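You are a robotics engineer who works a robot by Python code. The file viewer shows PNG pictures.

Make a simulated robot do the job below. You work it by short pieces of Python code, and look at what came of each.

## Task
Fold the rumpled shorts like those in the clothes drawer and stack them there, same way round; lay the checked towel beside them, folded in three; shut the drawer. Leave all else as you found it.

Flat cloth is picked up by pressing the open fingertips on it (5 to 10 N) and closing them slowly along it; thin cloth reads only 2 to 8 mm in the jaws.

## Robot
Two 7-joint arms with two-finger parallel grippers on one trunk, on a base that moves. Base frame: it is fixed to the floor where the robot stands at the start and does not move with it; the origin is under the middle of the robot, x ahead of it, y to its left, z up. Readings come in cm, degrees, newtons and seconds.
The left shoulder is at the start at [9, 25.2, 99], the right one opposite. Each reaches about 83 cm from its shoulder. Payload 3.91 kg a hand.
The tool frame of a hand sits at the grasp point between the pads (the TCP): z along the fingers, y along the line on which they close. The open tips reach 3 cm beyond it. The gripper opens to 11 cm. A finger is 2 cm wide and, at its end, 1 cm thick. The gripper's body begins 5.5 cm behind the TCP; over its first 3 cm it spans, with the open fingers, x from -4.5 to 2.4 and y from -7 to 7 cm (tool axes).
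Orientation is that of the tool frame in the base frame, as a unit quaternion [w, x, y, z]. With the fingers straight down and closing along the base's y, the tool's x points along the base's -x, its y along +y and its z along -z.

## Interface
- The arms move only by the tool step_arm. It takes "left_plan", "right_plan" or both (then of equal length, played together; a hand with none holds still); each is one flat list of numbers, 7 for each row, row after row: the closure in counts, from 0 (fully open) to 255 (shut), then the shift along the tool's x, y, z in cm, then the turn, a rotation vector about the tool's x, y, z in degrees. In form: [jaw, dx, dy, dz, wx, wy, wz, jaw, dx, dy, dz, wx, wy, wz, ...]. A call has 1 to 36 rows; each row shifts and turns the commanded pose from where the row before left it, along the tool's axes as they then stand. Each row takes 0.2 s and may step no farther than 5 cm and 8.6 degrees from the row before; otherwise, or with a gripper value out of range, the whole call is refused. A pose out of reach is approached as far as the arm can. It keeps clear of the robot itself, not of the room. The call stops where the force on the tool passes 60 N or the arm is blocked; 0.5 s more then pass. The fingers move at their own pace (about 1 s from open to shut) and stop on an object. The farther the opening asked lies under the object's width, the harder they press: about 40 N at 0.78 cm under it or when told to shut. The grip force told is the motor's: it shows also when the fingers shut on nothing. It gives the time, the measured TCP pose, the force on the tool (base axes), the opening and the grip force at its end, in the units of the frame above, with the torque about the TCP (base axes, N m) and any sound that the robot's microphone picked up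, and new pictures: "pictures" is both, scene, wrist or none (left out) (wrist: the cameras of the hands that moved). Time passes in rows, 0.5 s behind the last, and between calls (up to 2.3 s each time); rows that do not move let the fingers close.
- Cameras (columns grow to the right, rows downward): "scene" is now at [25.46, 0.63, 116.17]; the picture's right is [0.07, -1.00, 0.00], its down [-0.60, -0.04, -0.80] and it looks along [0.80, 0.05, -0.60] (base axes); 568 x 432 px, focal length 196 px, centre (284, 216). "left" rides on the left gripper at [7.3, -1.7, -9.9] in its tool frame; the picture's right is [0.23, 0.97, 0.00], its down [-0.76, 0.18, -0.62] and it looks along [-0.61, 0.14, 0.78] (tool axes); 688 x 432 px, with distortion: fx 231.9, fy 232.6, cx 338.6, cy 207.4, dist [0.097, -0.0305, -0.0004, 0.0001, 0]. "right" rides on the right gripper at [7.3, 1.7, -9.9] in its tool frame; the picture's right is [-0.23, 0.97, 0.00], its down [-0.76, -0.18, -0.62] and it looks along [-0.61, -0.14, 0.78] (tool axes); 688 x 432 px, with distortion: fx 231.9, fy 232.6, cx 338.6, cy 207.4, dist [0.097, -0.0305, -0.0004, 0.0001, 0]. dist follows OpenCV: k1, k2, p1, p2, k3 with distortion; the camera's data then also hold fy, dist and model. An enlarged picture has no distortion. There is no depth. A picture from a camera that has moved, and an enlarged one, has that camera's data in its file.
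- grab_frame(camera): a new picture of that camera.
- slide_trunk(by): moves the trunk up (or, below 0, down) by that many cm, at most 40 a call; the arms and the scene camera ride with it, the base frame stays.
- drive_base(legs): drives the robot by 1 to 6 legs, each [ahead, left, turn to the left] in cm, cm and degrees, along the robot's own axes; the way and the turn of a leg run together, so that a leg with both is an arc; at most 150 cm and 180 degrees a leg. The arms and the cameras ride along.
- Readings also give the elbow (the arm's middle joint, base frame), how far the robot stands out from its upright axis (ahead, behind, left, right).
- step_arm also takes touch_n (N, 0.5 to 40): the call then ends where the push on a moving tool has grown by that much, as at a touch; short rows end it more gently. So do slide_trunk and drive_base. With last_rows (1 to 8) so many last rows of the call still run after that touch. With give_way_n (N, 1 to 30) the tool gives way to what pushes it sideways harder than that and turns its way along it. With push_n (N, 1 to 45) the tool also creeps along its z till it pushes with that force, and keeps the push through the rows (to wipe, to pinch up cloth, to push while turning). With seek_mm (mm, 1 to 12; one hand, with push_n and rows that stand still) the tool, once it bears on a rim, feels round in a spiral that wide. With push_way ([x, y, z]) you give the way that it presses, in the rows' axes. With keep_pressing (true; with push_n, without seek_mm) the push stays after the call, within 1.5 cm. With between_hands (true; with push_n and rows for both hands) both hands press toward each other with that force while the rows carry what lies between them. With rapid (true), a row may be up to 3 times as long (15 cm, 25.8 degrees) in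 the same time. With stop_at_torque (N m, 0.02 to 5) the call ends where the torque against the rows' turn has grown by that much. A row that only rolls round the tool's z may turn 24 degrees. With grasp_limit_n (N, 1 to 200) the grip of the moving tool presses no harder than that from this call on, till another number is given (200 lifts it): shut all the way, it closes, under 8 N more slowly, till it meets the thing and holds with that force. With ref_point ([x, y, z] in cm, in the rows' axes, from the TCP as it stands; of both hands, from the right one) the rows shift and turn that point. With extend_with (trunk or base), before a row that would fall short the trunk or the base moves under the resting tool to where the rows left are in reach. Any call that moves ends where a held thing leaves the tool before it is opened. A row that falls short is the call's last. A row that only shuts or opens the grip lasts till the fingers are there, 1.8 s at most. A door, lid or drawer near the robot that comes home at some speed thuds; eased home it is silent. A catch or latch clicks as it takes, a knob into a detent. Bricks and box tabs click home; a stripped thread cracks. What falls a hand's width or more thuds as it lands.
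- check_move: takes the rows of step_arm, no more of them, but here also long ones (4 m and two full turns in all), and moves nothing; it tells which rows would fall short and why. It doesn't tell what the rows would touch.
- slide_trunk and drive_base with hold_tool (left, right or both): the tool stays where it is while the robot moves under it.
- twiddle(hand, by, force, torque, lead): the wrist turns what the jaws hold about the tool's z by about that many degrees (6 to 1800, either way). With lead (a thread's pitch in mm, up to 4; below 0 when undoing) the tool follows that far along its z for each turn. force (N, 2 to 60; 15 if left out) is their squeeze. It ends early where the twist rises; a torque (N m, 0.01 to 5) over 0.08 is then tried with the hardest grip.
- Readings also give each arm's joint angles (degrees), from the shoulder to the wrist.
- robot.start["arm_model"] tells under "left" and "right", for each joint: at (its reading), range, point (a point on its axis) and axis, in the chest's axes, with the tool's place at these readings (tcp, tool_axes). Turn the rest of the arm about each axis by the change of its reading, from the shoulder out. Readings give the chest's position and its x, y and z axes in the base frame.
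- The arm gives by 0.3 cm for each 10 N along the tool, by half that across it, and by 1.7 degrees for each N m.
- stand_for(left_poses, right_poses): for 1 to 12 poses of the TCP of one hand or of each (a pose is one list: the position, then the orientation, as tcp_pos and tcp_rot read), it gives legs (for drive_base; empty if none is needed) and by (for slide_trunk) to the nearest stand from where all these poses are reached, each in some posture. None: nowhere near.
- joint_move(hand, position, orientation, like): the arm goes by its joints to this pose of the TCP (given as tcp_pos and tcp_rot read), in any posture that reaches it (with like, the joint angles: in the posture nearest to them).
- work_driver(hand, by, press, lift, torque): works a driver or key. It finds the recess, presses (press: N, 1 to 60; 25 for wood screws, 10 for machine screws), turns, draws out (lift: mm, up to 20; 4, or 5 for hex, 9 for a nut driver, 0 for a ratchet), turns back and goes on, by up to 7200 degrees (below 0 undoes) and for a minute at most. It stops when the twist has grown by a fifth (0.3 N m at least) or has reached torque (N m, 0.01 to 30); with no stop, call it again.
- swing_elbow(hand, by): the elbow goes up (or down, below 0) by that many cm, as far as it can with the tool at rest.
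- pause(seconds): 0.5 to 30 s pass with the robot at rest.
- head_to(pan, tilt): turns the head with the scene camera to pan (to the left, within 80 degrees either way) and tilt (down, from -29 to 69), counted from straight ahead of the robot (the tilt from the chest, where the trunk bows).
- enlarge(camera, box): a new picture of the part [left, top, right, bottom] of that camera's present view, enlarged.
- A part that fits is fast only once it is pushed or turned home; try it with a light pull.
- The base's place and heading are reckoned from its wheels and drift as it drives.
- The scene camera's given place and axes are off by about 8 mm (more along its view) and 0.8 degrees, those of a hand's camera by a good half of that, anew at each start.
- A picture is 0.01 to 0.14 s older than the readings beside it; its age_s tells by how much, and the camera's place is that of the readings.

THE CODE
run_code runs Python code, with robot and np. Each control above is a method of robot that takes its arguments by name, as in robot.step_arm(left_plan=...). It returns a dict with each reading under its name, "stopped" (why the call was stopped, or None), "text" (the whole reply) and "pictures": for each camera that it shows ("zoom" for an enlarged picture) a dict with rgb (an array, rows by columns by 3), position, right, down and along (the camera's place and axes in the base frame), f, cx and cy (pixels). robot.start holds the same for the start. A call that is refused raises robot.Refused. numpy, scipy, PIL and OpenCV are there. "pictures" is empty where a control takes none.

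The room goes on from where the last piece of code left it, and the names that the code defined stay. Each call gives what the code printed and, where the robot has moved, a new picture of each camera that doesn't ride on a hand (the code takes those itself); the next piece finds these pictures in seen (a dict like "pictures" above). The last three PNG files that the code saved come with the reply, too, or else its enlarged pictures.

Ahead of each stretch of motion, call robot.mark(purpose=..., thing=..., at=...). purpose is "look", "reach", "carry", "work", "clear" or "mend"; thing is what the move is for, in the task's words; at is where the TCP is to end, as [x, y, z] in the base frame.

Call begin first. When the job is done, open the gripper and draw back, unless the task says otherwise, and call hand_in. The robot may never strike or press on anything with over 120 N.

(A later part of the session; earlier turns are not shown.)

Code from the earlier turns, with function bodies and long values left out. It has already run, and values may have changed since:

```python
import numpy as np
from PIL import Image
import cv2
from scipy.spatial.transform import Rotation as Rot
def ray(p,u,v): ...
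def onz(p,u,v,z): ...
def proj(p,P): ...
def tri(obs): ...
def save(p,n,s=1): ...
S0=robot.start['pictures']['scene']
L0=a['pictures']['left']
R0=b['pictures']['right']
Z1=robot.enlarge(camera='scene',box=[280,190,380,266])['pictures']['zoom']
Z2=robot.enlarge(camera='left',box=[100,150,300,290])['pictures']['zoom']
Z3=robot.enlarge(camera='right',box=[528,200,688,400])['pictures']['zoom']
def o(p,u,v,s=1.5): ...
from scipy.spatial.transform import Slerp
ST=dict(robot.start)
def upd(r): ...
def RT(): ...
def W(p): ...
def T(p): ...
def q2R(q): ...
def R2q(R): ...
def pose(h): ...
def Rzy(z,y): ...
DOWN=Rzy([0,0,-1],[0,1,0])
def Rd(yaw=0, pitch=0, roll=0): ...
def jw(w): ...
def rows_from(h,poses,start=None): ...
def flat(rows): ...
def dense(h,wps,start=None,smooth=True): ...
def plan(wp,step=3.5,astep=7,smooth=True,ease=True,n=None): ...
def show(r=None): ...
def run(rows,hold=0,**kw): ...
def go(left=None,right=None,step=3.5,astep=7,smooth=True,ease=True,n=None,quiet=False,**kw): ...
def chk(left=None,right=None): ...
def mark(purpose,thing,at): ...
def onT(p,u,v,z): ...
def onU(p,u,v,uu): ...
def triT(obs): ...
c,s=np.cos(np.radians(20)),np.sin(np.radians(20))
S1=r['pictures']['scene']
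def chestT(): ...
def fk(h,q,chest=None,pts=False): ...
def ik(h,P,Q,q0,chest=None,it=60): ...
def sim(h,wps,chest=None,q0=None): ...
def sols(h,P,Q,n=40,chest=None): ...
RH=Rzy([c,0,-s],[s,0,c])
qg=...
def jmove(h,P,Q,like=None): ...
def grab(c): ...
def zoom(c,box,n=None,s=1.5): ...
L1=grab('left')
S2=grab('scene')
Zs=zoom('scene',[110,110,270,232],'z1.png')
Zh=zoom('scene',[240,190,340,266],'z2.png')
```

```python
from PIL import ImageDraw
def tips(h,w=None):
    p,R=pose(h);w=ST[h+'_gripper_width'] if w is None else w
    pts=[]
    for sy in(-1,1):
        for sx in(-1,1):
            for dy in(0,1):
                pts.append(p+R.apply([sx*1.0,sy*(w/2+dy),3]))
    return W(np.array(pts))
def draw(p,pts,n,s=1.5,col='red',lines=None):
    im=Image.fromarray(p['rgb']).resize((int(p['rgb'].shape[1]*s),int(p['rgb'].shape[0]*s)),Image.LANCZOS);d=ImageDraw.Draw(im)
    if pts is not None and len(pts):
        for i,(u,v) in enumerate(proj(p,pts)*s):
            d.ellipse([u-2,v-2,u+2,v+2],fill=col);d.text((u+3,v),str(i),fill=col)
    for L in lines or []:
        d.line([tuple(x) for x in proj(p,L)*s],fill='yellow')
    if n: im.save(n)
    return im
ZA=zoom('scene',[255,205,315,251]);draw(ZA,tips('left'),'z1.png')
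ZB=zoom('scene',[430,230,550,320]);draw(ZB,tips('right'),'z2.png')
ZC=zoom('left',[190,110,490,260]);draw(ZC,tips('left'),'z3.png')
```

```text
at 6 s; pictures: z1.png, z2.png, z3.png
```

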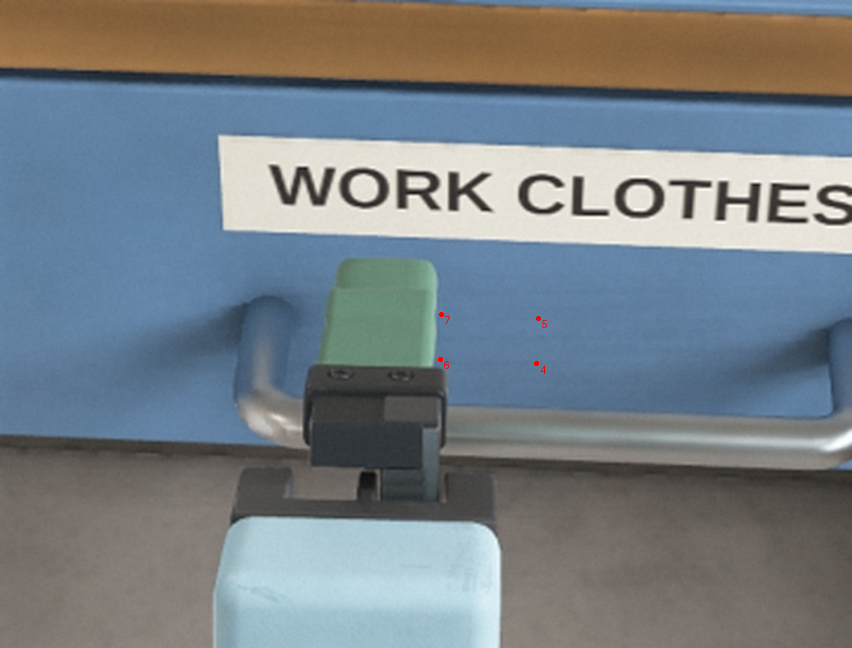

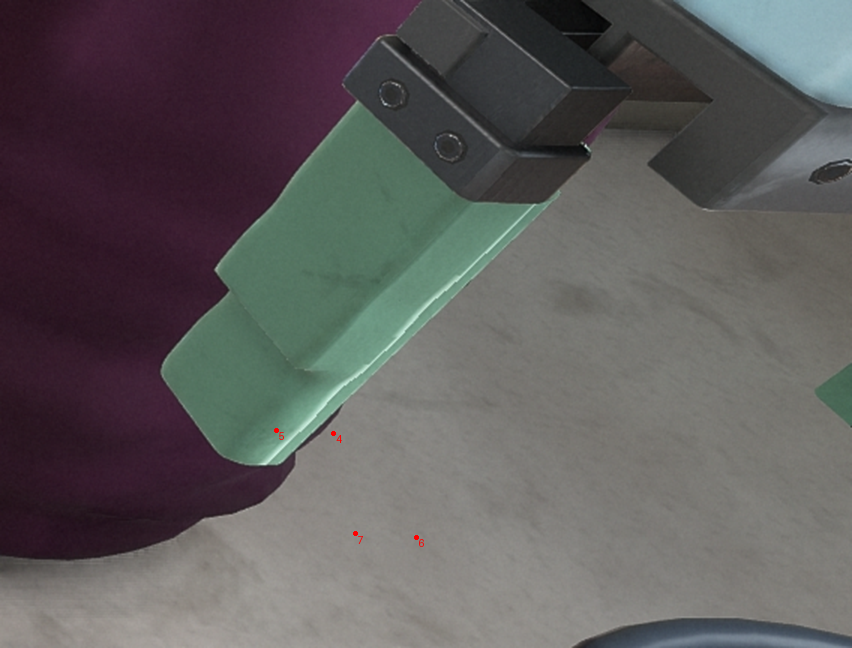

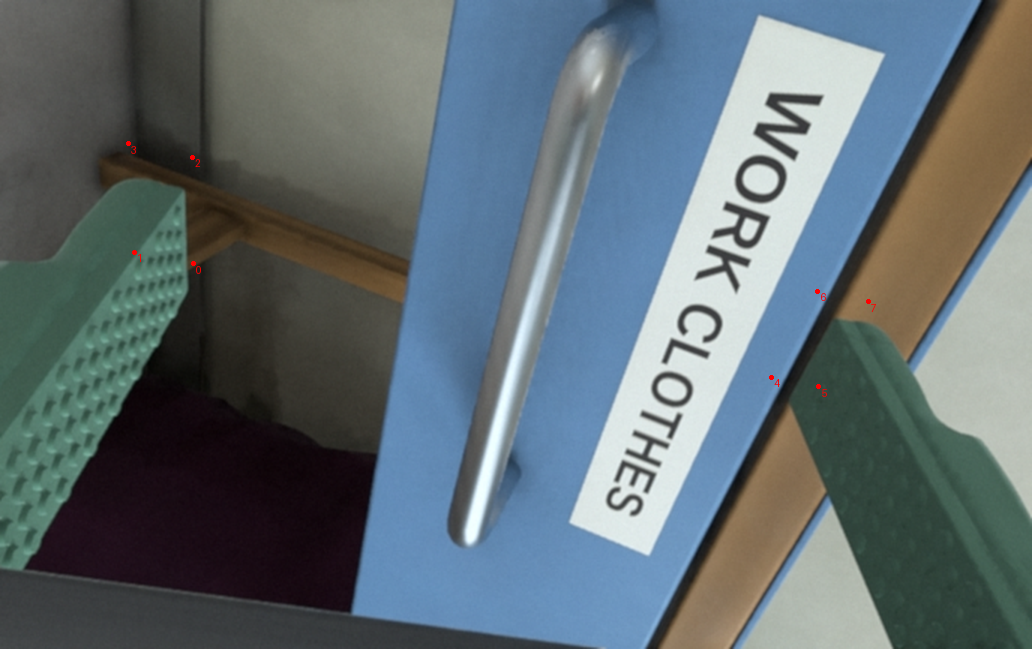

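```python
from scipy.optimize import least_squares
# mount corrections are kept in each camera's own nominal axes
CAL={k:np.zeros(6) for k in('scene','left','right')}
def tag(p,c,base=None):
    p['cam']=c; b=base or p
    p['B']=np.stack([b['right'],b['down'],b['along']],1).astype(float); return p
def cor(p,cal=None):
    x=(cal or CAL)[p['cam']];B=p['B'];dR=Rot.from_rotvec(B@np.radians(x[3:]))
    q=dict(p);q['position']=np.array(p['position'])+B@x[:3]
    for k in('right','down','along'):q[k]=dR.apply(np.array(p[k],float))
    return q
print([ (np.array(z_['along'])-np.array(b_['along'])) for z_,b_ in((ZA,S2),(ZC,L1))])
for p in(S0,S1,S2,Z1,Zs,Zh,ZA,ZB):tag(p,'scene')
for p in(L0,L1,Z2,ZC):tag(p,'left')
for p in(R0,Z3):tag(p,'right')
ZD=tag(zoom('right',[200,100,500,250]),'right');draw(ZD,tips('right'),'z3.png')
```

```text
[array([0., 0., 0.]), array([0., 0., 0.])]
at 6 s; pictures: z3.png
```

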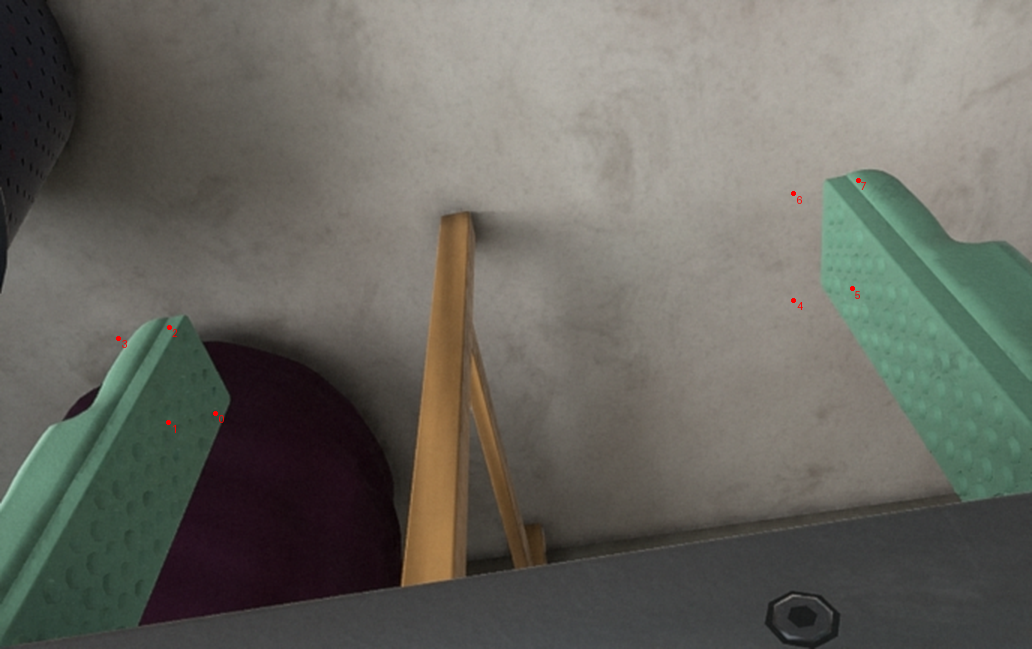

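```python
tl,tr=tips('left'),tips('right')
KNOWN=[] # (pic,u,v,point(base),sigma cm)
def K(p,u,v,P,sg,s=1.5): KNOWN.append((p,u/s,v/s,np.array(P),sg))
for (u,v),i in zip([(188,292),(186,189),(789,405),(836,319)],(0,2,4,6)):K(ZC,u,v,tl[i],0.05)
for (u,v),i in zip([(231,400),(186,315),(821,285),(826,179)],(0,2,4,6)):K(ZD,u,v,tr[i],0.05)
K(ZA,388,256,(tl[5]+tl[7])/2,0.35)
K(ZB,277,466,tr[6],0.35);K(ZB,155,372,tr[5],0.35)
pL0=np.array(robot.start['left_tcp_pos']);RL0=q2R(robot.start['left_tcp_rot'])
K(S0,211.5,244.5,pL0+RL0.apply([1,6,3]),0.45,1);K(S0,280.5,246,pL0+RL0.apply([1,-6,3]),0.45,1)
FEAT={'lTL':[o(Zh,258,210),o(ZC,885,54),o(Z2,640,507),o(Z1,224,186)],
'lBL':[o(Zh,260,267),o(ZC,758,15),o(Z2,662,452),o(Z1,219,242)],
'lTR':[o(Zh,681,225),o(ZC,649,555),o(Z1,652,238)],
'lBR':[o(Zh,674,282),o(ZC,569,522),o(Z1,636,296)],
'hL':[o(Zh,289,379),o(ZC,591,65),o(Z2,662,335),o(Z1,238,353)],
'hR':[o(Zh,640,392),o(ZC,469,525),o(Z2,278,235),o(Z1,592,402)],
'dBL':[o(Zs,432,660),(L0,377,254),o(Z3,617,100)][1:]+[(S2,190,233)],
'dTL':[o(Zs,380,521),o(Z3,797,242)],
'legFR':[(S2,362,323),o(ZD,456,212),(L0,170,75),(S0,386,334)],
}
ZFIX={'legFR':0}
def BA(verbose=True):
    names=list(FEAT);X0=np.concatenate([tri([(cor(p),u,v) for p,u,v in FEAT[n]])[0] for n in names])
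    cams=('scene','left','right')
    def res(x):
        cal={c:x[6*i:6*i+6] for i,c in enumerate(cams)};r=[]
        for c_ in cams:
            sg=np.array([.8,.8,1.2,.8,.8,.8]) if c_=='scene' else np.array([.4,.4,.5,.5,.5,.5])
            r+=list(cal[c_]/sg)
        def e(p,u,v,P):
            o_,d=ray(cor(p,cal),u,v);return np.cross(P-o_,d),np.linalg.norm(P-o_)
        for p,u,v,P,sg in KNOWN:r+=list(e(p,u,v,P)[0]/sg)
        for i,n in enumerate(names):
            P=x[18+3*i:21+3*i]
            for p,u,v in FEAT[n]:
                a_,L=e(p,u,v,P);r+=list(a_/(0.25+0.003*L))
            if n in ZFIX:r.append((P[2]-ZFIX[n])/0.3)
        return np.array(r)
    sol=least_squares(res,np.r_[np.concatenate([CAL[c_] for c_ in cams]),X0],loss='soft_l1')
    for i,c_ in enumerate(cams):CAL[c_]=sol.x[6*i:6*i+6]
    if verbose:
        print(CAL,'cost',sol.cost)
        for i,n in enumerate(names):print(n,T(sol.x[18+3*i:21+3*i]),triT([(cor(p),u,v) for p,u,v in FEAT[n]])[1])
BA()
for z in (81,82,83): print([onT(cor(S1),u,v,z) for u,v in [(442,210),(79,199),(374,140)]])
```

```text
{'scene': array([ 1.18,  0.35, -0.31, -0.89,  0.87,  0.63]), 'left': array([ 0.06, -0.57,  0.51, -0.04, -0.66,  0.15]), 'right': array([-0.36,  0.2 ,  0.26,  0.01, -0.03, -0.34])} cost 11.798207714136165
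lTL [76.84  6.15 77.58] [0.13 0.06 0.12 0.12]
lBL [76.83  6.12 74.83] [0.18 0.09 0.11 0.11]
lTR [76.53 -9.67 77.76] [0.09 0.08 0.11]
lBR [76.51 -9.71 74.98] [0.08 0.09 0.1 ]
hL [73.32  4.89 72.27] [0.08 0.06 0.15 0.15]
hR [73.2  -8.42 72.36] [0.1  0.12 0.2  0.1 ]
dBL [77.83 35.93 67.29] [0.59 0.53 0.22]
dTL [78.34 35.95 78.42] [0.24 0.24]
legFR [ 79.65 -42.21  -0.03] [0.27 0.44 0.6  0.43]
[array([ 77.31, -46.17,  81.  ]), array([77.9 , 69.26, 81.  ]), array([146.7 , -47.37,  81.  ])]
[array([ 75.88, -44.87,  82.  ]), array([76.45, 67.28, 82.  ]), array([143.28, -46.03,  82.  ])]
[array([ 74.44, -43.56,  83.  ]), array([75.  , 65.29, 83.  ]), array([139.87, -44.69,  83.  ])]
at 6 s; pictures: none, as the robot has not moved
```

```python
mark('reach','drawer handle',[72.3,-1,72.65])
go(left=[([68.5,0,73.6],RH,jw(4.0)),([72.3,-1,72.65],RH,jw(3.6))],step=1.2)
r=run({'left':[[255,0,0,0,0,0,0]]},grasp_limit_n=60);show(r)
save(grab('left'),'l.png',1.2)
```

```text
left p [72.36 -0.98 72.68] z [ 0.94  0.   -0.34] y [0.34 0.   0.94] F [-0.44  0.24  0.1 ] w 3.63 g 0.1 q [100.8, 6.7, -88.4, 74.3, -5.8, -67.7, 0.9] el [41.14 26.22 84.71]
right p [ 42.72 -29.06  95.86] z [-0.   -0.01 -1.  ] y [ 0.    1.   -0.01] F [0.18 0.13 0.  ] w 10.99 g 0.0 q [19.3, 131.1, 31.7, 123.2, 127.6, -76.8, 46.3] el [ 20.08 -49.14 120.29]
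  > left joints allow a turn about the tool's z of: [220.0, -200.0]
left p [72.35 -1.01 72.67] z [ 0.94  0.   -0.34] y [0.34 0.   0.94] F [0.19 0.74 2.  ] w 1.18 g 39.7 q [101.4, 6.6, -89.5, 74.0, -5.4, -67.6, 1.7] el [41.25 26.16 85.01]
right p [ 42.71 -29.06  95.85] z [-0.   -0.01 -1.  ] y [ 0.    1.   -0.01] F [ 0.01 -0.1   0.  ] w 10.99 g 0.1 q [19.2, 131.1, 31.6, 123.3, 127.5, -76.6, 46.3] el [ 20.08 -49.14 120.29]
  > left joints allow a turn about the tool's z of: [220.0, -200.0]
at 9 s; pictures: scene, l.png
```

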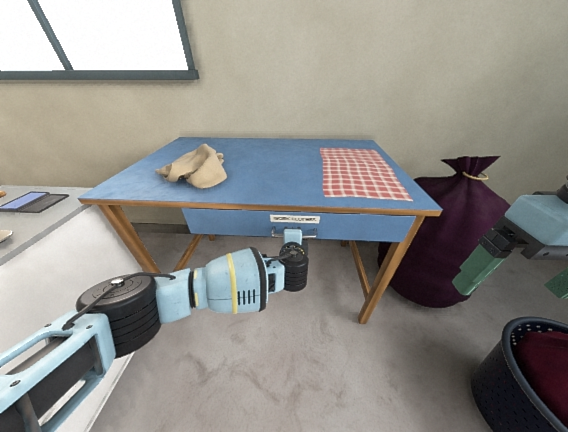

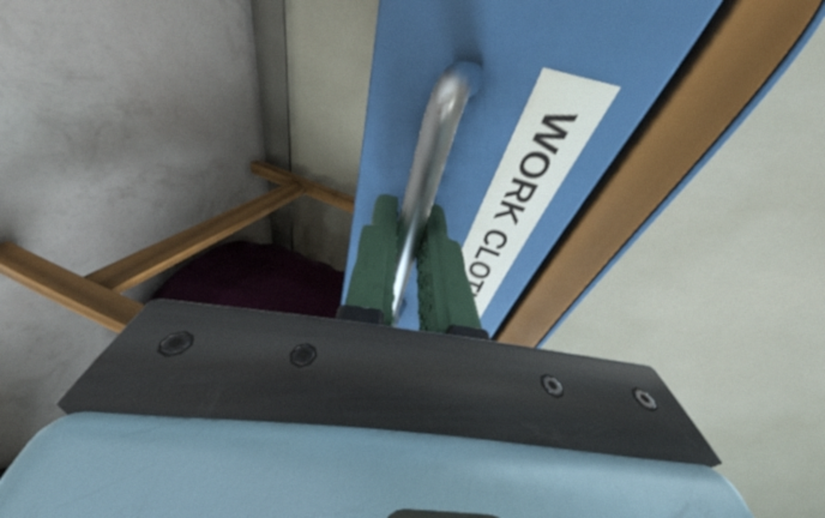

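```python
mark('work','clothes drawer',[48.3,-1,72.65])
r=go(left=[([48.3,-1,72.65],RH,255)],step=1.4,give_way_n=10)
```

```text
left p [49.18 -0.29 72.75] z [ 0.93 -0.01 -0.36] y [ 0.36 -0.    0.93] F [15.22  9.69  1.6 ] w 1.18 g 40.0 q [88.2, 13.5, -95.0, 118.2, -19.2, -105.1, -0.5] el [36.81 30.13 78.52]
right p [ 42.82 -28.99  95.83] z [-0.   -0.01 -1.  ] y [ 0.    1.   -0.01] F [-0.21  0.07  0.  ] w 10.99 g 0.2 q [19.2, 131.1, 31.6, 123.3, 127.5, -76.6, 46.3] el [ 20.08 -49.14 120.29]
  > left joints allow a turn about the tool's z of: [180.0, -220.0]
at 13 s; pictures: scene
```

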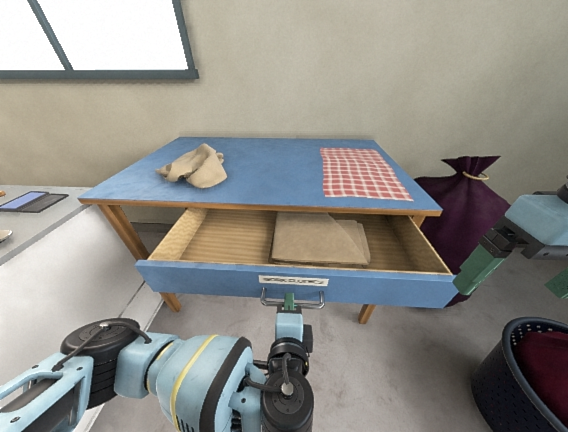

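```python
p,R=pose('left')
mark('work','clothes drawer',[37.5,0.2,72.7])
r=go(left=[([37.5,0.2,72.7],RH,255)],step=1.0,touch_n=15)
S3=tag(grab('scene'),'scene')
Zr=tag(zoom('scene',[250,190,390,296],'z1.png',2),'scene')
```

```text
left p [37.31  0.06 72.93] z [ 0.94 -0.01 -0.34] y [0.34 0.   0.94] F [14.29 -0.17  6.3 ] w 1.18 g 40.0 q [66.7, 10.8, -95.2, 129.4, -45.1, -113.7, -15.9] el [27.51 28.63 70.21]
right p [ 42.79 -29.07  95.78] z [-0.   -0.01 -1.  ] y [ 0.    1.   -0.01] F [-0.03  0.2  -0.1 ] w 10.99 g 0.0 q [19.2, 131.1, 31.7, 123.2, 127.6, -76.7, 46.3] el [ 20.08 -49.14 120.29]
  > left joints allow a turn about the tool's z of: [150.0, -210.0]
at 18 s; pictures: scene, z1.png
```

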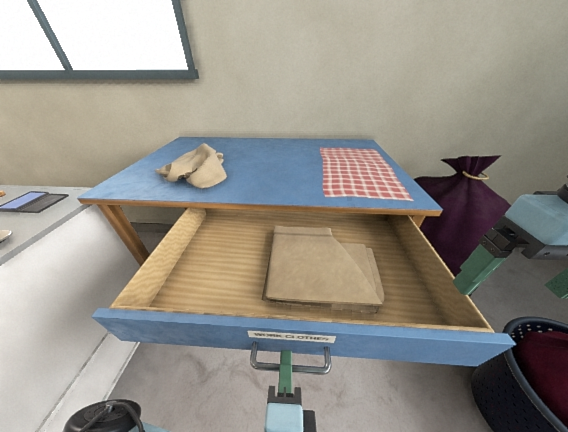

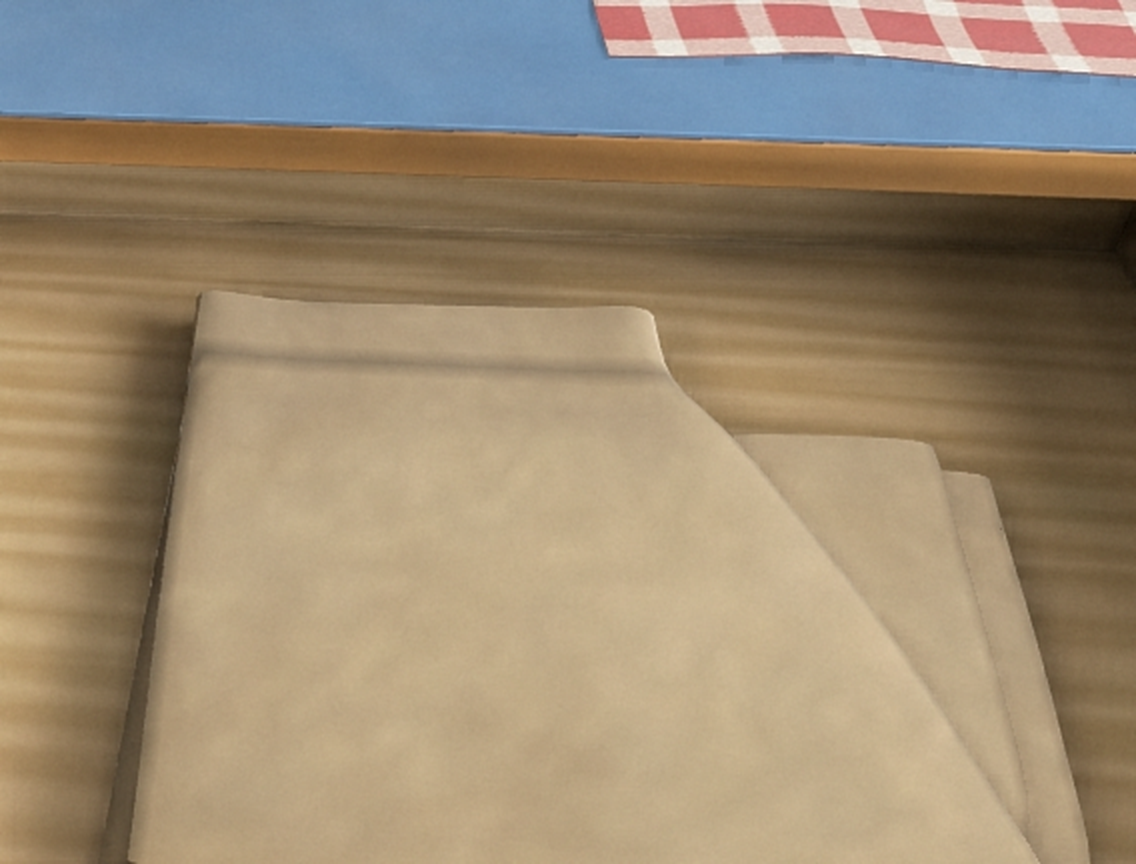

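```python
Zr=tag(zoom('scene',[245,210,405,332],'z1.png',2),'scene')
Zr2=tag(zoom('scene',[250,260,340,328],'z2.png',2),'scene')
Zr3=tag(zoom('scene',[315,245,405,318],'z3.png',2),'scene')
```

```text
at 18 s; pictures: z1.png, z2.png, z3.png
```

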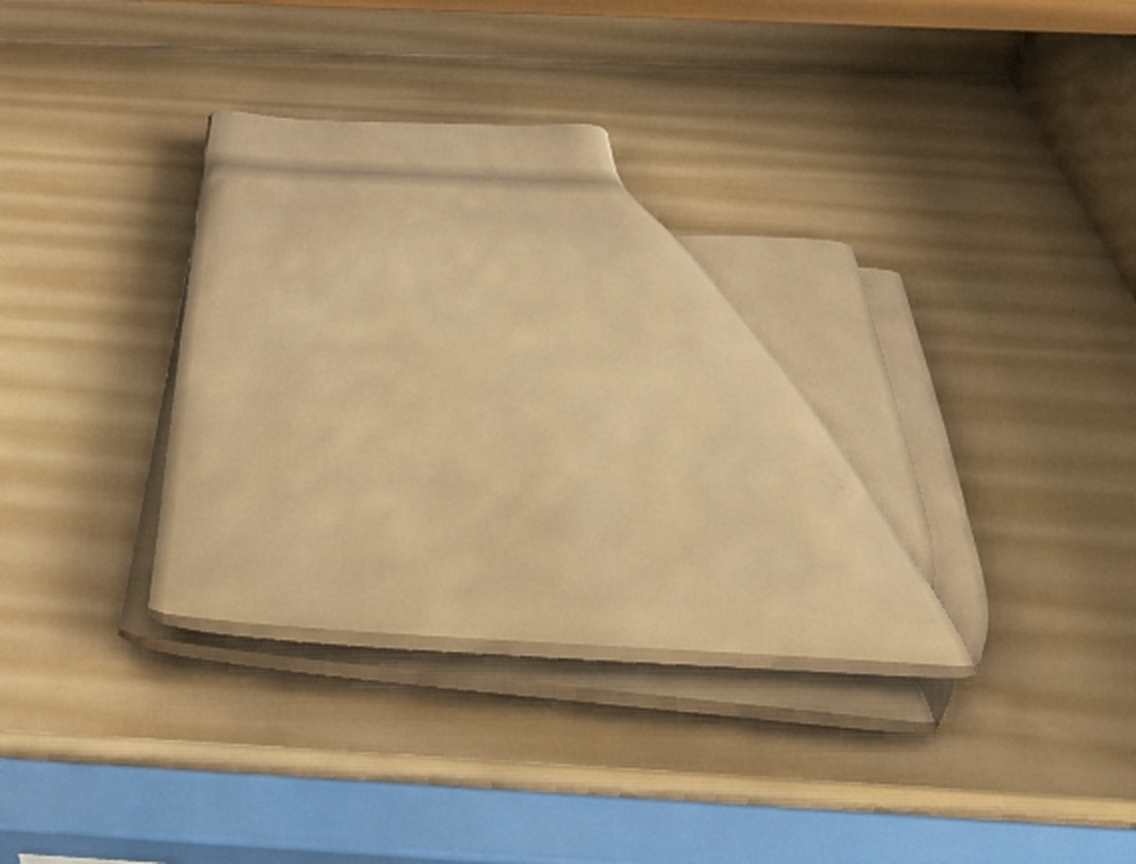

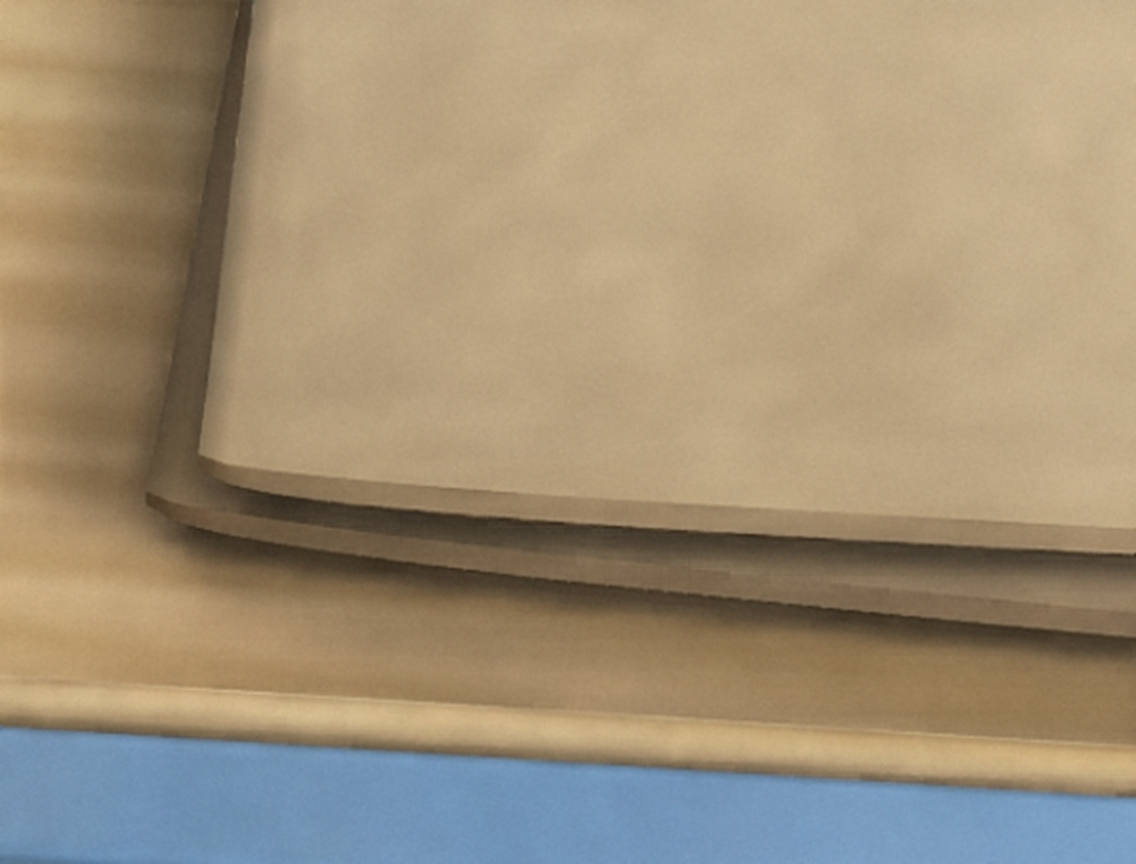

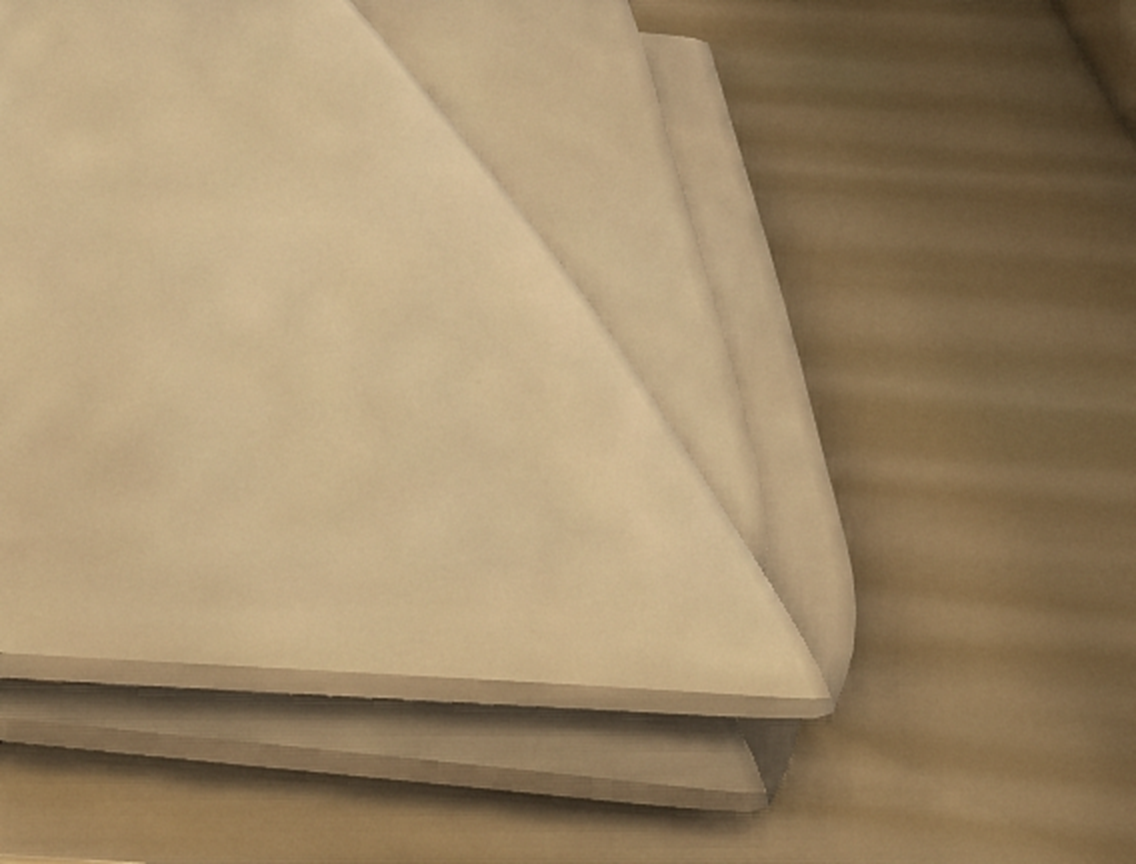

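```python
def ortho(p,z,u0,u1,v0,v1,s=12,n=None,grid=5,gain=1.0,marks=None):
    p=cor(p)
    us=u1-(np.arange(int((u1-u0)*s))+.5)/s;vs=v1-(np.arange(int((v1-v0)*s))+.5)/s
    U,V=np.meshgrid(us,vs,indexing='ij');P=W(np.stack([U.ravel(),V.ravel(),np.full(U.size,z)],1))
    uv=proj(p,P).astype(np.float32);dep=(P-p['position'])@p['along'];uv[dep<1]=-1e3
    im=cv2.remap(p['rgb'],uv[:,0].reshape(U.shape)-.5,uv[:,1].reshape(U.shape)-.5,cv2.INTER_CUBIC)
    im=Image.fromarray(np.clip(im.astype(float)*gain,0,255).astype(np.uint8));d=ImageDraw.Draw(im)
    if grid:
        for u in np.arange(np.ceil(u0/grid)*grid,u1,grid):
            y=(u1-u)*s;d.text((2,y-5),'%d'%u,fill='yellow')
            for v in np.arange(np.ceil(v0/grid)*grid,v1,grid):
                x=(v1-v)*s;d.line([x-2,y,x+2,y],fill='yellow');d.line([x,y-2,x,y+2],fill='yellow')
        for v in np.arange(np.ceil(v0/grid)*grid,v1,grid):d.text(((v1-v)*s-6,2),'%d'%v,fill='yellow')
    for m in marks or []:
        x,y=(v1-m[1])*s,(u1-m[0])*s;d.ellipse([x-4,y-4,x+4,y+4],outline='red')
    if n:im.save(n)
    return im
ortho(Zr,71.5,42,82,-28,14,22,'z1.png')
ZE=tag(zoom('scene',[80,160,520,400],'z2.png',2),'scene')
cS=cor(S3)
print('drawer top corners',[onT(cS,u,v,78) for u,v in[(112,307),(492,330),(186,208),(412,215)]])
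Zt=tag(zoom('scene',[300,130,430,215]),'scene')
ortho(Zt,81.7,72,140,-48,0,14,'z3.png')
```

```text
drawer top corners [array([45.  , 34.42, 78.  ]), array([ 44.11, -37.35,  78.  ]), array([78.64, 34.62, 78.  ]), array([ 78.29, -38.84,  78.  ])]
at 18 s; pictures: z1.png, z2.png, z3.png
```

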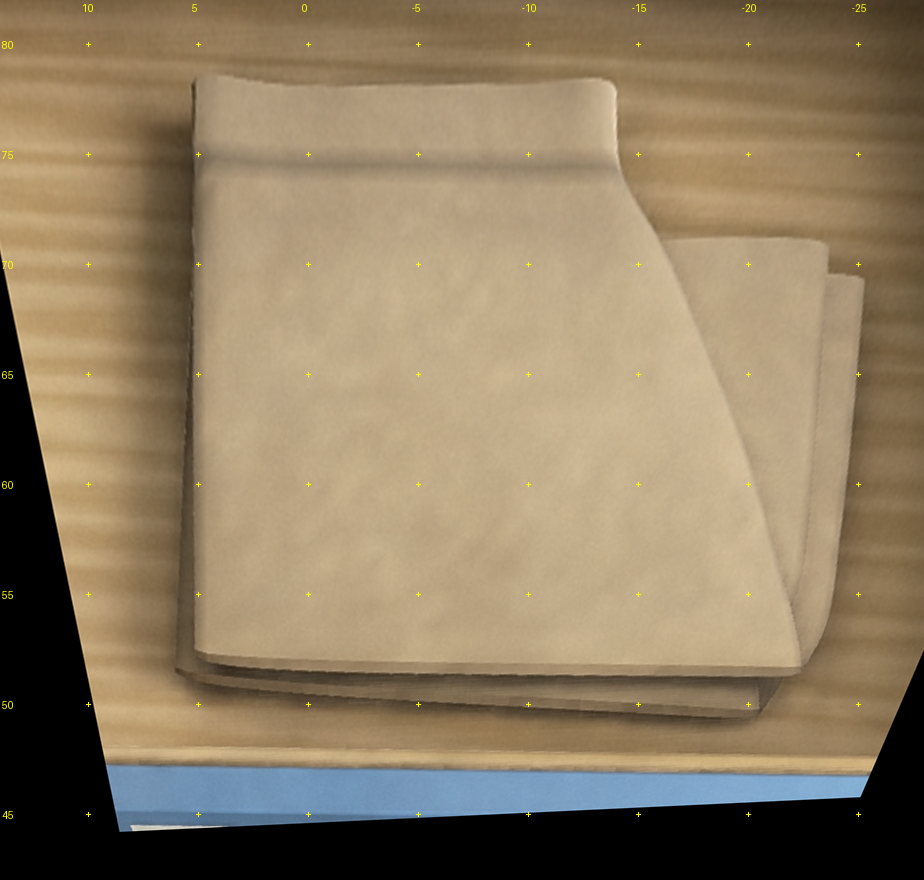

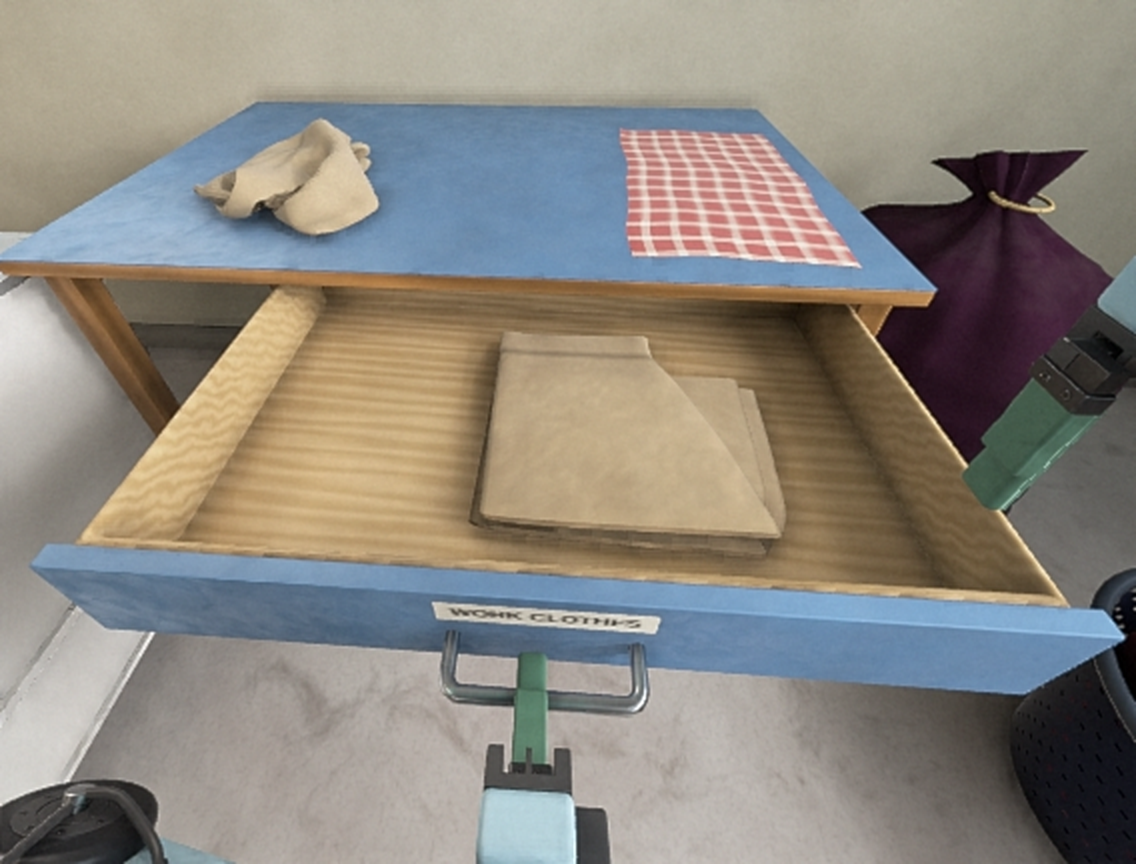

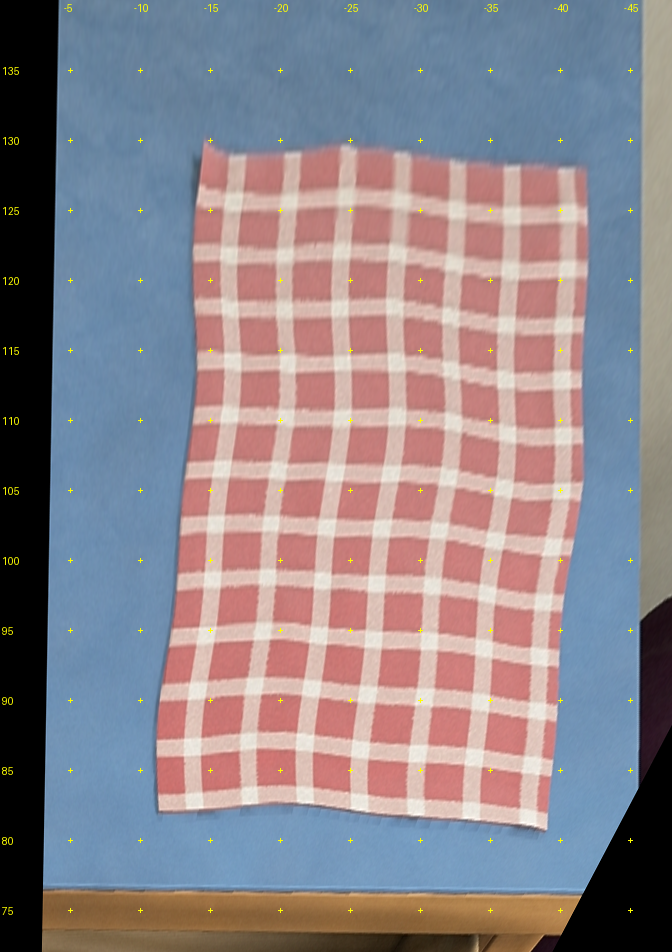

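```python
R3=tag(grab('right'),'right');save(R3,'r.png',1.5)
ZR3=tag(zoom('right',[270,90,560,270],'z1.png',1.6),'right')
save(grab('left'),'l.png',1.2)
```

```text
at 18 s; pictures: r.png, z1.png, l.png
```

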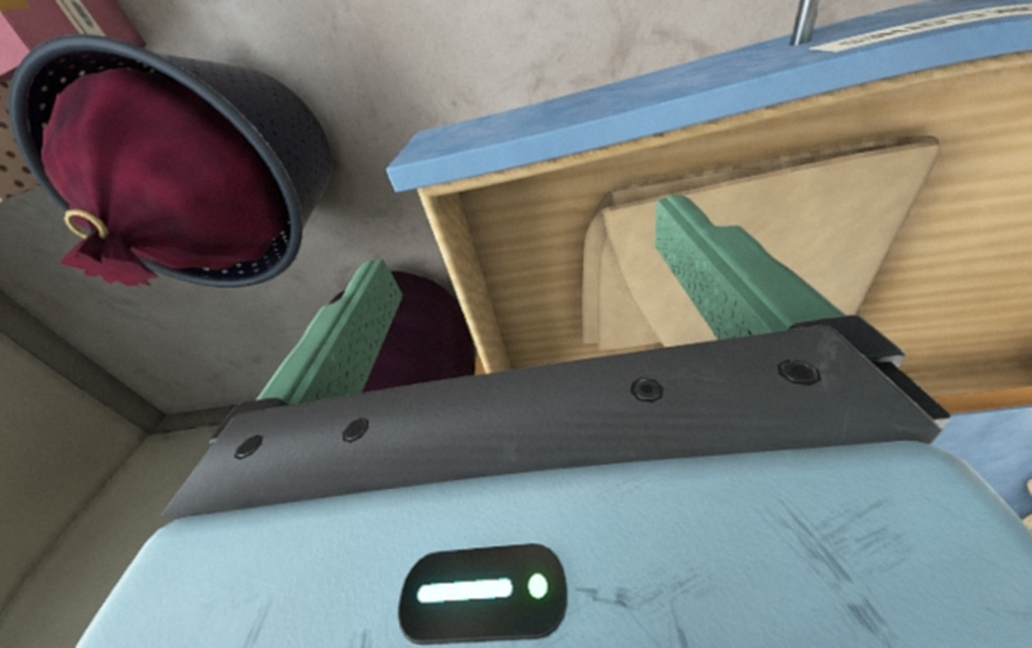

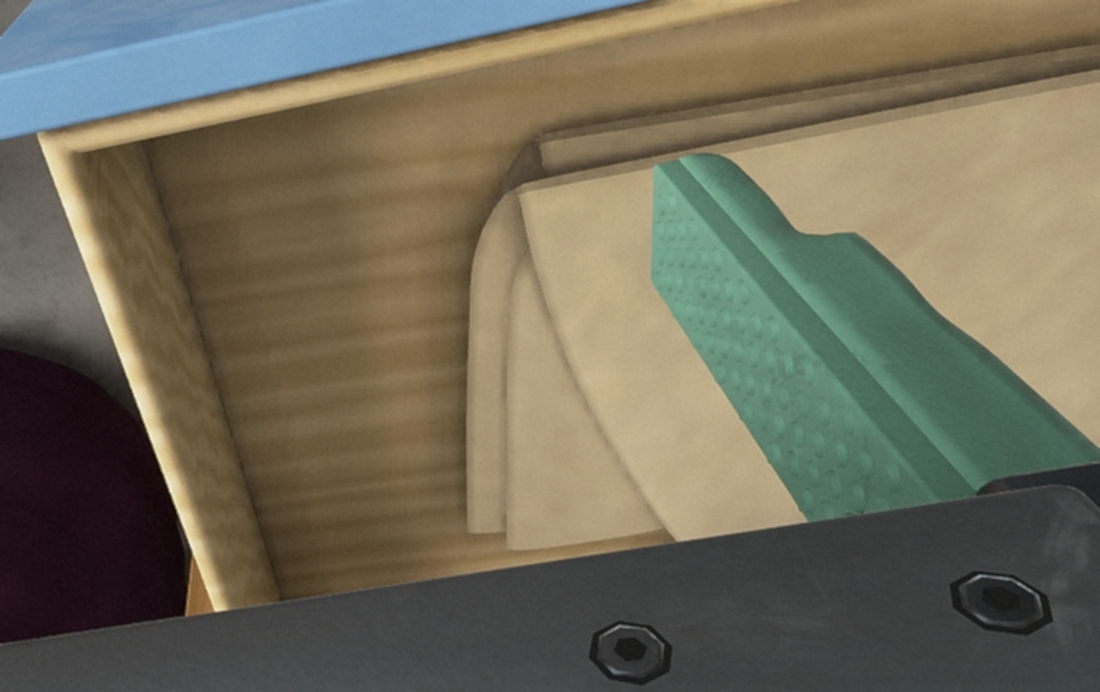

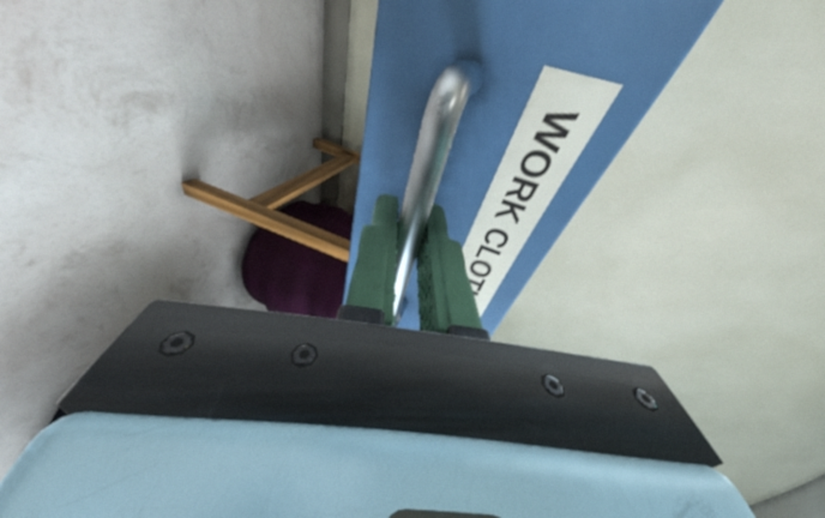

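```python
FEAT.update({
'st_nearR':[o(Zr,974,667,2),o(ZR3,519,193,1.6)],
'st_nearL':[o(Zr,149,607,2),o(R3,939,143)],
'st_hemTop':[o(Zr,853,243,2),o(ZR3,508,549,1.6)],
'st_hemLow':[o(Zr,900,271,2),o(ZR3,469,531,1.6)],
'st_lownearR':[o(Zr,934,723,2),o(ZR3,542,140,1.6)],
'dr_FR_outer':[o(ZE,1123,637,2),o(R3,387,170)],
'dr_FR_back':[o(ZE,1100,611,2),o(R3,395,192)],
'dr_FR_bottom':[o(ZE,1027,694,2),o(R3,417,132)],
'dr_box':[o(ZE,1070,606,2),o(ZR3,38,133,1.6)],
})
BA()
cR=cor(ZR3);cE=cor(ZE)
print('floor edge R',[onT(cR,u/1.6,v/1.6,z) for z in(67.5,68.5) for u,v in[(143,142),(280,596)]])
print('floor edge scene',[onT(cE,u/2,v/2,z) for z in(67.5,68.5) for u,v in[(945,585),(798,318),(183,540),(325,305)]])
```

```text
{'scene': array([ 1.23,  0.36, -0.28, -0.89,  0.83,  0.58]), 'left': array([ 0.06, -0.57,  0.51, -0.03, -0.65,  0.14]), 'right': array([-0.36,  0.21,  0.26,  0.04, -0.04, -0.34])} cost 11.940831290270287
lTL [76.83  6.15 77.58] [0.13 0.07 0.12 0.12]
lBL [76.83  6.12 74.83] [0.18 0.1  0.11 0.12]
lTR [76.52 -9.66 77.77] [0.09 0.09 0.11]
lBR [76.51 -9.7  74.99] [0.08 0.1  0.1 ]
hL [73.31  4.89 72.27] [0.08 0.06 0.15 0.15]
hR [73.2  -8.4  72.36] [0.1  0.11 0.2  0.11]
dBL [77.85 35.95 67.25] [0.58 0.53 0.21]
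dTL [78.37 35.99 78.37] [0.24 0.24]
legFR [ 79.67 -42.2   -0.03] [0.25 0.5  0.59 0.43]
st_nearR [ 51.43 -22.1   72.16] [0.07 0.07]
st_nearL [52.14  5.03 72.  ] [0.07 0.07]
st_hemTop [ 70.96 -23.73  71.66] [0.05 0.05]
st_hemLow [ 69.79 -25.54  71.17] [0.01 0.01]
st_lownearR [ 50.21 -20.87  70.68] [0.03 0.03]
dr_FR_outer [ 41.63 -38.42  79.08] [0.02 0.02]
dr_FR_back [ 43.36 -38.74  78.59] [0.01 0.01]
dr_FR_bottom [ 41.36 -38.34  68.64] [0.05 0.05]
dr_box [ 43.49 -36.89  78.66] [0.04 0.04]
floor edge R [array([ 47.97, -36.55,  67.5 ]), array([ 76.46, -37.04,  67.5 ]), array([ 47.65, -36.31,  68.5 ]), array([ 75.39, -36.79,  68.5 ])]
floor edge scene [array([ 49.75, -37.76,  67.5 ]), array([ 88.44, -38.8 ,  67.5 ]), array([50.5 , 34.28, 67.5 ]), array([88.13, 33.98, 67.5 ]), array([ 49.28, -36.99,  68.5 ]), array([ 87.17, -38.01,  68.5 ]), array([50.02, 33.56, 68.5 ]), array([86.87, 33.27, 68.5 ])]
at 18 s; pictures: none, as the robot has not moved
```

```python
mark('work','clothes drawer',[72.4,-1,72.7])
r=go(left=[([70.3,-0.93,72.7],RH,255)],step=2.0,quiet=True)
show(r)
r=go(left=[([73.2,-1.02,72.68],RH,255)],step=0.4,ease=False,touch_n=10)
```

```text
left p [69.16 -0.93 72.85] z [ 0.94 -0.01 -0.34] y [0.34 0.   0.94] F [-16.59  13.37   8.2 ] w 1.18 g 39.9 q [81.2, 4.7, -63.5, 82.4, -21.5, -67.7, -20.0] el [35.49 25.37 76.31]
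right p [ 42.55 -28.95  95.95] z [ 0.   -0.01 -1.  ] y [ 0.    1.   -0.01] F [ 0.28  0.14 -0.2 ] w 10.99 g 0.0 q [19.3, 131.1, 31.7, 123.2, 127.6, -76.7, 46.3] el [ 20.08 -49.14 120.29]
  > left joints allow a turn about the tool's z of: [220.0, -120.0]
STOPPED: stopped in row 11 (left hand): the force on the tool changed by as much as was asked; the commanded pose now lies on the row's line, as far along as the tool got
left p [72.43 -1.05 72.85] z [ 0.94 -0.   -0.34] y [0.34 0.   0.94] F [-7.03  5.71  5.2 ] w 1.18 g 40.0 q [84.0, 2.2, -62.2, 74.0, -21.3, -63.0, -19.4] el [36.54 23.91 77.61]
right p [ 42.61 -29.04  95.91] z [ 0.   -0.01 -1.  ] y [ 0.    1.   -0.01] F [-0.08 -0.11 -0.1 ] w 10.99 g 0.1 q [19.3, 131.1, 31.7, 123.2, 127.6, -76.7, 46.3] el [ 19.98 -49.19 120.29]
  > left joints allow a turn about the tool's z of: [220.0, -120.0]
  > heard: thud
  > stopped in row 11 (left hand): the force on the tool changed by as much as was asked; the commanded pose now lies on the row's line, as far along as the tool got
at 25 s; pictures: scene
```

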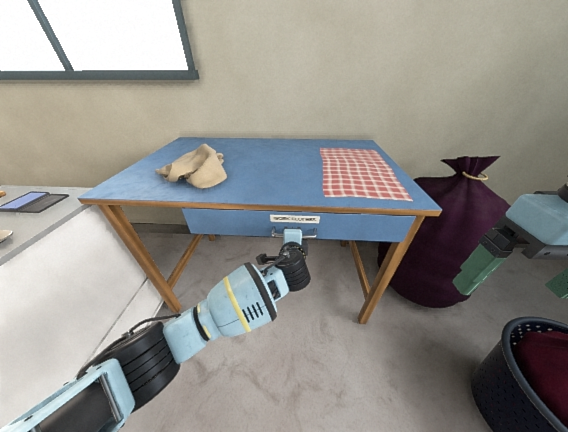

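```python
Rm=Slerp([0,1],Rot.concatenate([RH,Rd(0,10)]))
wl=[([71.8,-1,72.9],RH,jw(3.5)),([65,0,75],RH,jw(4)),([56,12,84],Rm(0.45),jw(6)),([50,28,95],Rm(1.0),jw(7))]
rows=plan({'left':wl},step=4,astep=8)
print(len(rows['left']));print(robot.check_move(left_plan=flat(rows['left']))['text'])
sim('left',[(w[0],w[1]) for w in wl])
for z in (110,125,140):
  print(robot.stand_for(left_poses=[list(W([105,30,z]))+R2q(RT()*DOWN),list(W([95,45,85]))+R2q(RT()*DOWN)],right_poses=[list(W([105,0,z]))+R2q(RT()*DOWN),list(W([125,10,85]))+R2q(RT()*Rd(0,20))])['text'])
```

```text
17
left hand would fall short: row 10, 11, 12, 13, 14, 15, 16, 17 (row 10: the arm would meet the robot's body; short by 1.7 cm and 5.0 degrees; another posture of the arm reaches the last pose; with extend_with the robot looks for a place from which the rows are in reach)
   [71.8 -1.  72.9] [ 83.   3. -62.  76. -21. -64. -20.] 0.01 el [36.28 24.24 77.33]
   [65.  0. 75.] [ 78.   8. -63.  95. -22. -76. -23.] 0.0 el [34.1  27.23 75.06]
   [56. 12. 84.] [  65.  -11.  -27.  121.  -30. -115.  -37.] 0.02 el [28.96 17.75 71.96]
   [50. 28. 95.] [ 112.  -23.   41.  120.  -91. -115.  -73.] 17.55 el [41.84 14.12 93.54]
legs: [[60.0, 22.5, 0.0]]
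by: 10.0
legs: [[67.5, 15.0, 0.0]]
by: 20.0
legs: [[67.5, 15.0, 0.0], [0.0, 0.0, 15.0]]
by: 20.0
at 25 s; pictures: scene
```

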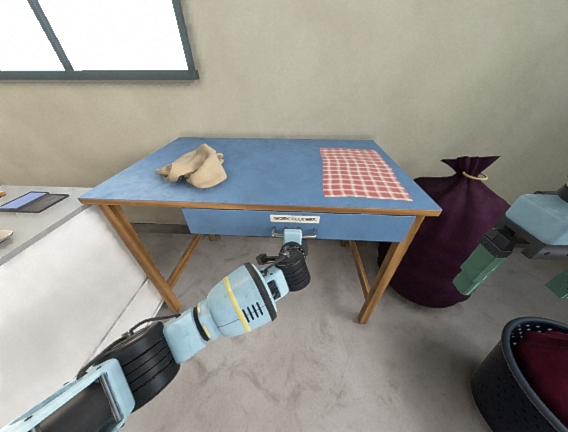

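```python
mark('clear','drawer handle',[62,1,76])
go(left=[([72.0,-1,72.9],RH,jw(3.2)),([70.8,-1,73.3],RH,jw(4.2)),([62,1,76],RH,jw(6))],step=2.5,n=7,grasp_limit_n=200)
mark('reach','shorts',[62,1,94])
r=upd(robot.slide_trunk(by=18));show(r)
print(T(ST['chest position']),ST['chest axes'],ST['trunk travel left (down, up)'],ST['stands out'],ST['head pan, tilt'])
```

```text
left p [62.21  0.95 75.86] z [ 0.94 -0.   -0.35] y [ 0.35 -0.    0.94] F [-0.64  0.21  0.2 ] w 5.81 g 0.1 q [76.6, 10.5, -63.6, 103.2, -21.8, -80.9, -24.7] el [33.38 28.7  74.52]
right p [ 42.71 -29.08  95.85] z [ 0.   -0.01 -1.  ] y [ 0.    1.   -0.01] F [0.3  0.04 0.1 ] w 10.99 g 0.1 q [19.4, 131.0, 31.7, 123.2, 127.6, -76.8, 46.3] el [ 19.98 -49.19 120.29]
  > left joints allow a turn about the tool's z of: [230.0, -120.0]
left p [62.2   0.87 93.74] z [ 0.94 -0.   -0.35] y [ 0.35 -0.01  0.94] F [-0.85  0.28  0.5 ] w 5.81 g 0.1 q [56.1, 1.9, -48.7, 96.4, -27.5, -70.8, -37.7] el [27.09 24.22 89.7 ]
right p [ 42.68 -29.08 113.73] z [-0.   -0.01 -1.  ] y [ 0.    1.   -0.01] F [-0.01  0.1   0.1 ] w 10.99 g 0.1 q [2.6, 135.3, 31.5, 116.4, 129.0, -75.2, 42.0] el [ 18.68 -47.34 139.02]
[  5.65   0.13 117.58] [[0.9056, -0.1378, -0.4011], [0.1505, 0.9886, 0.0001], [0.3965, -0.0605, 0.916]] [-42.9, 8.5] [65.0, 28.0, 32.0, 55.0] [3.8, 37.0]
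at 30 s; pictures: scene
```

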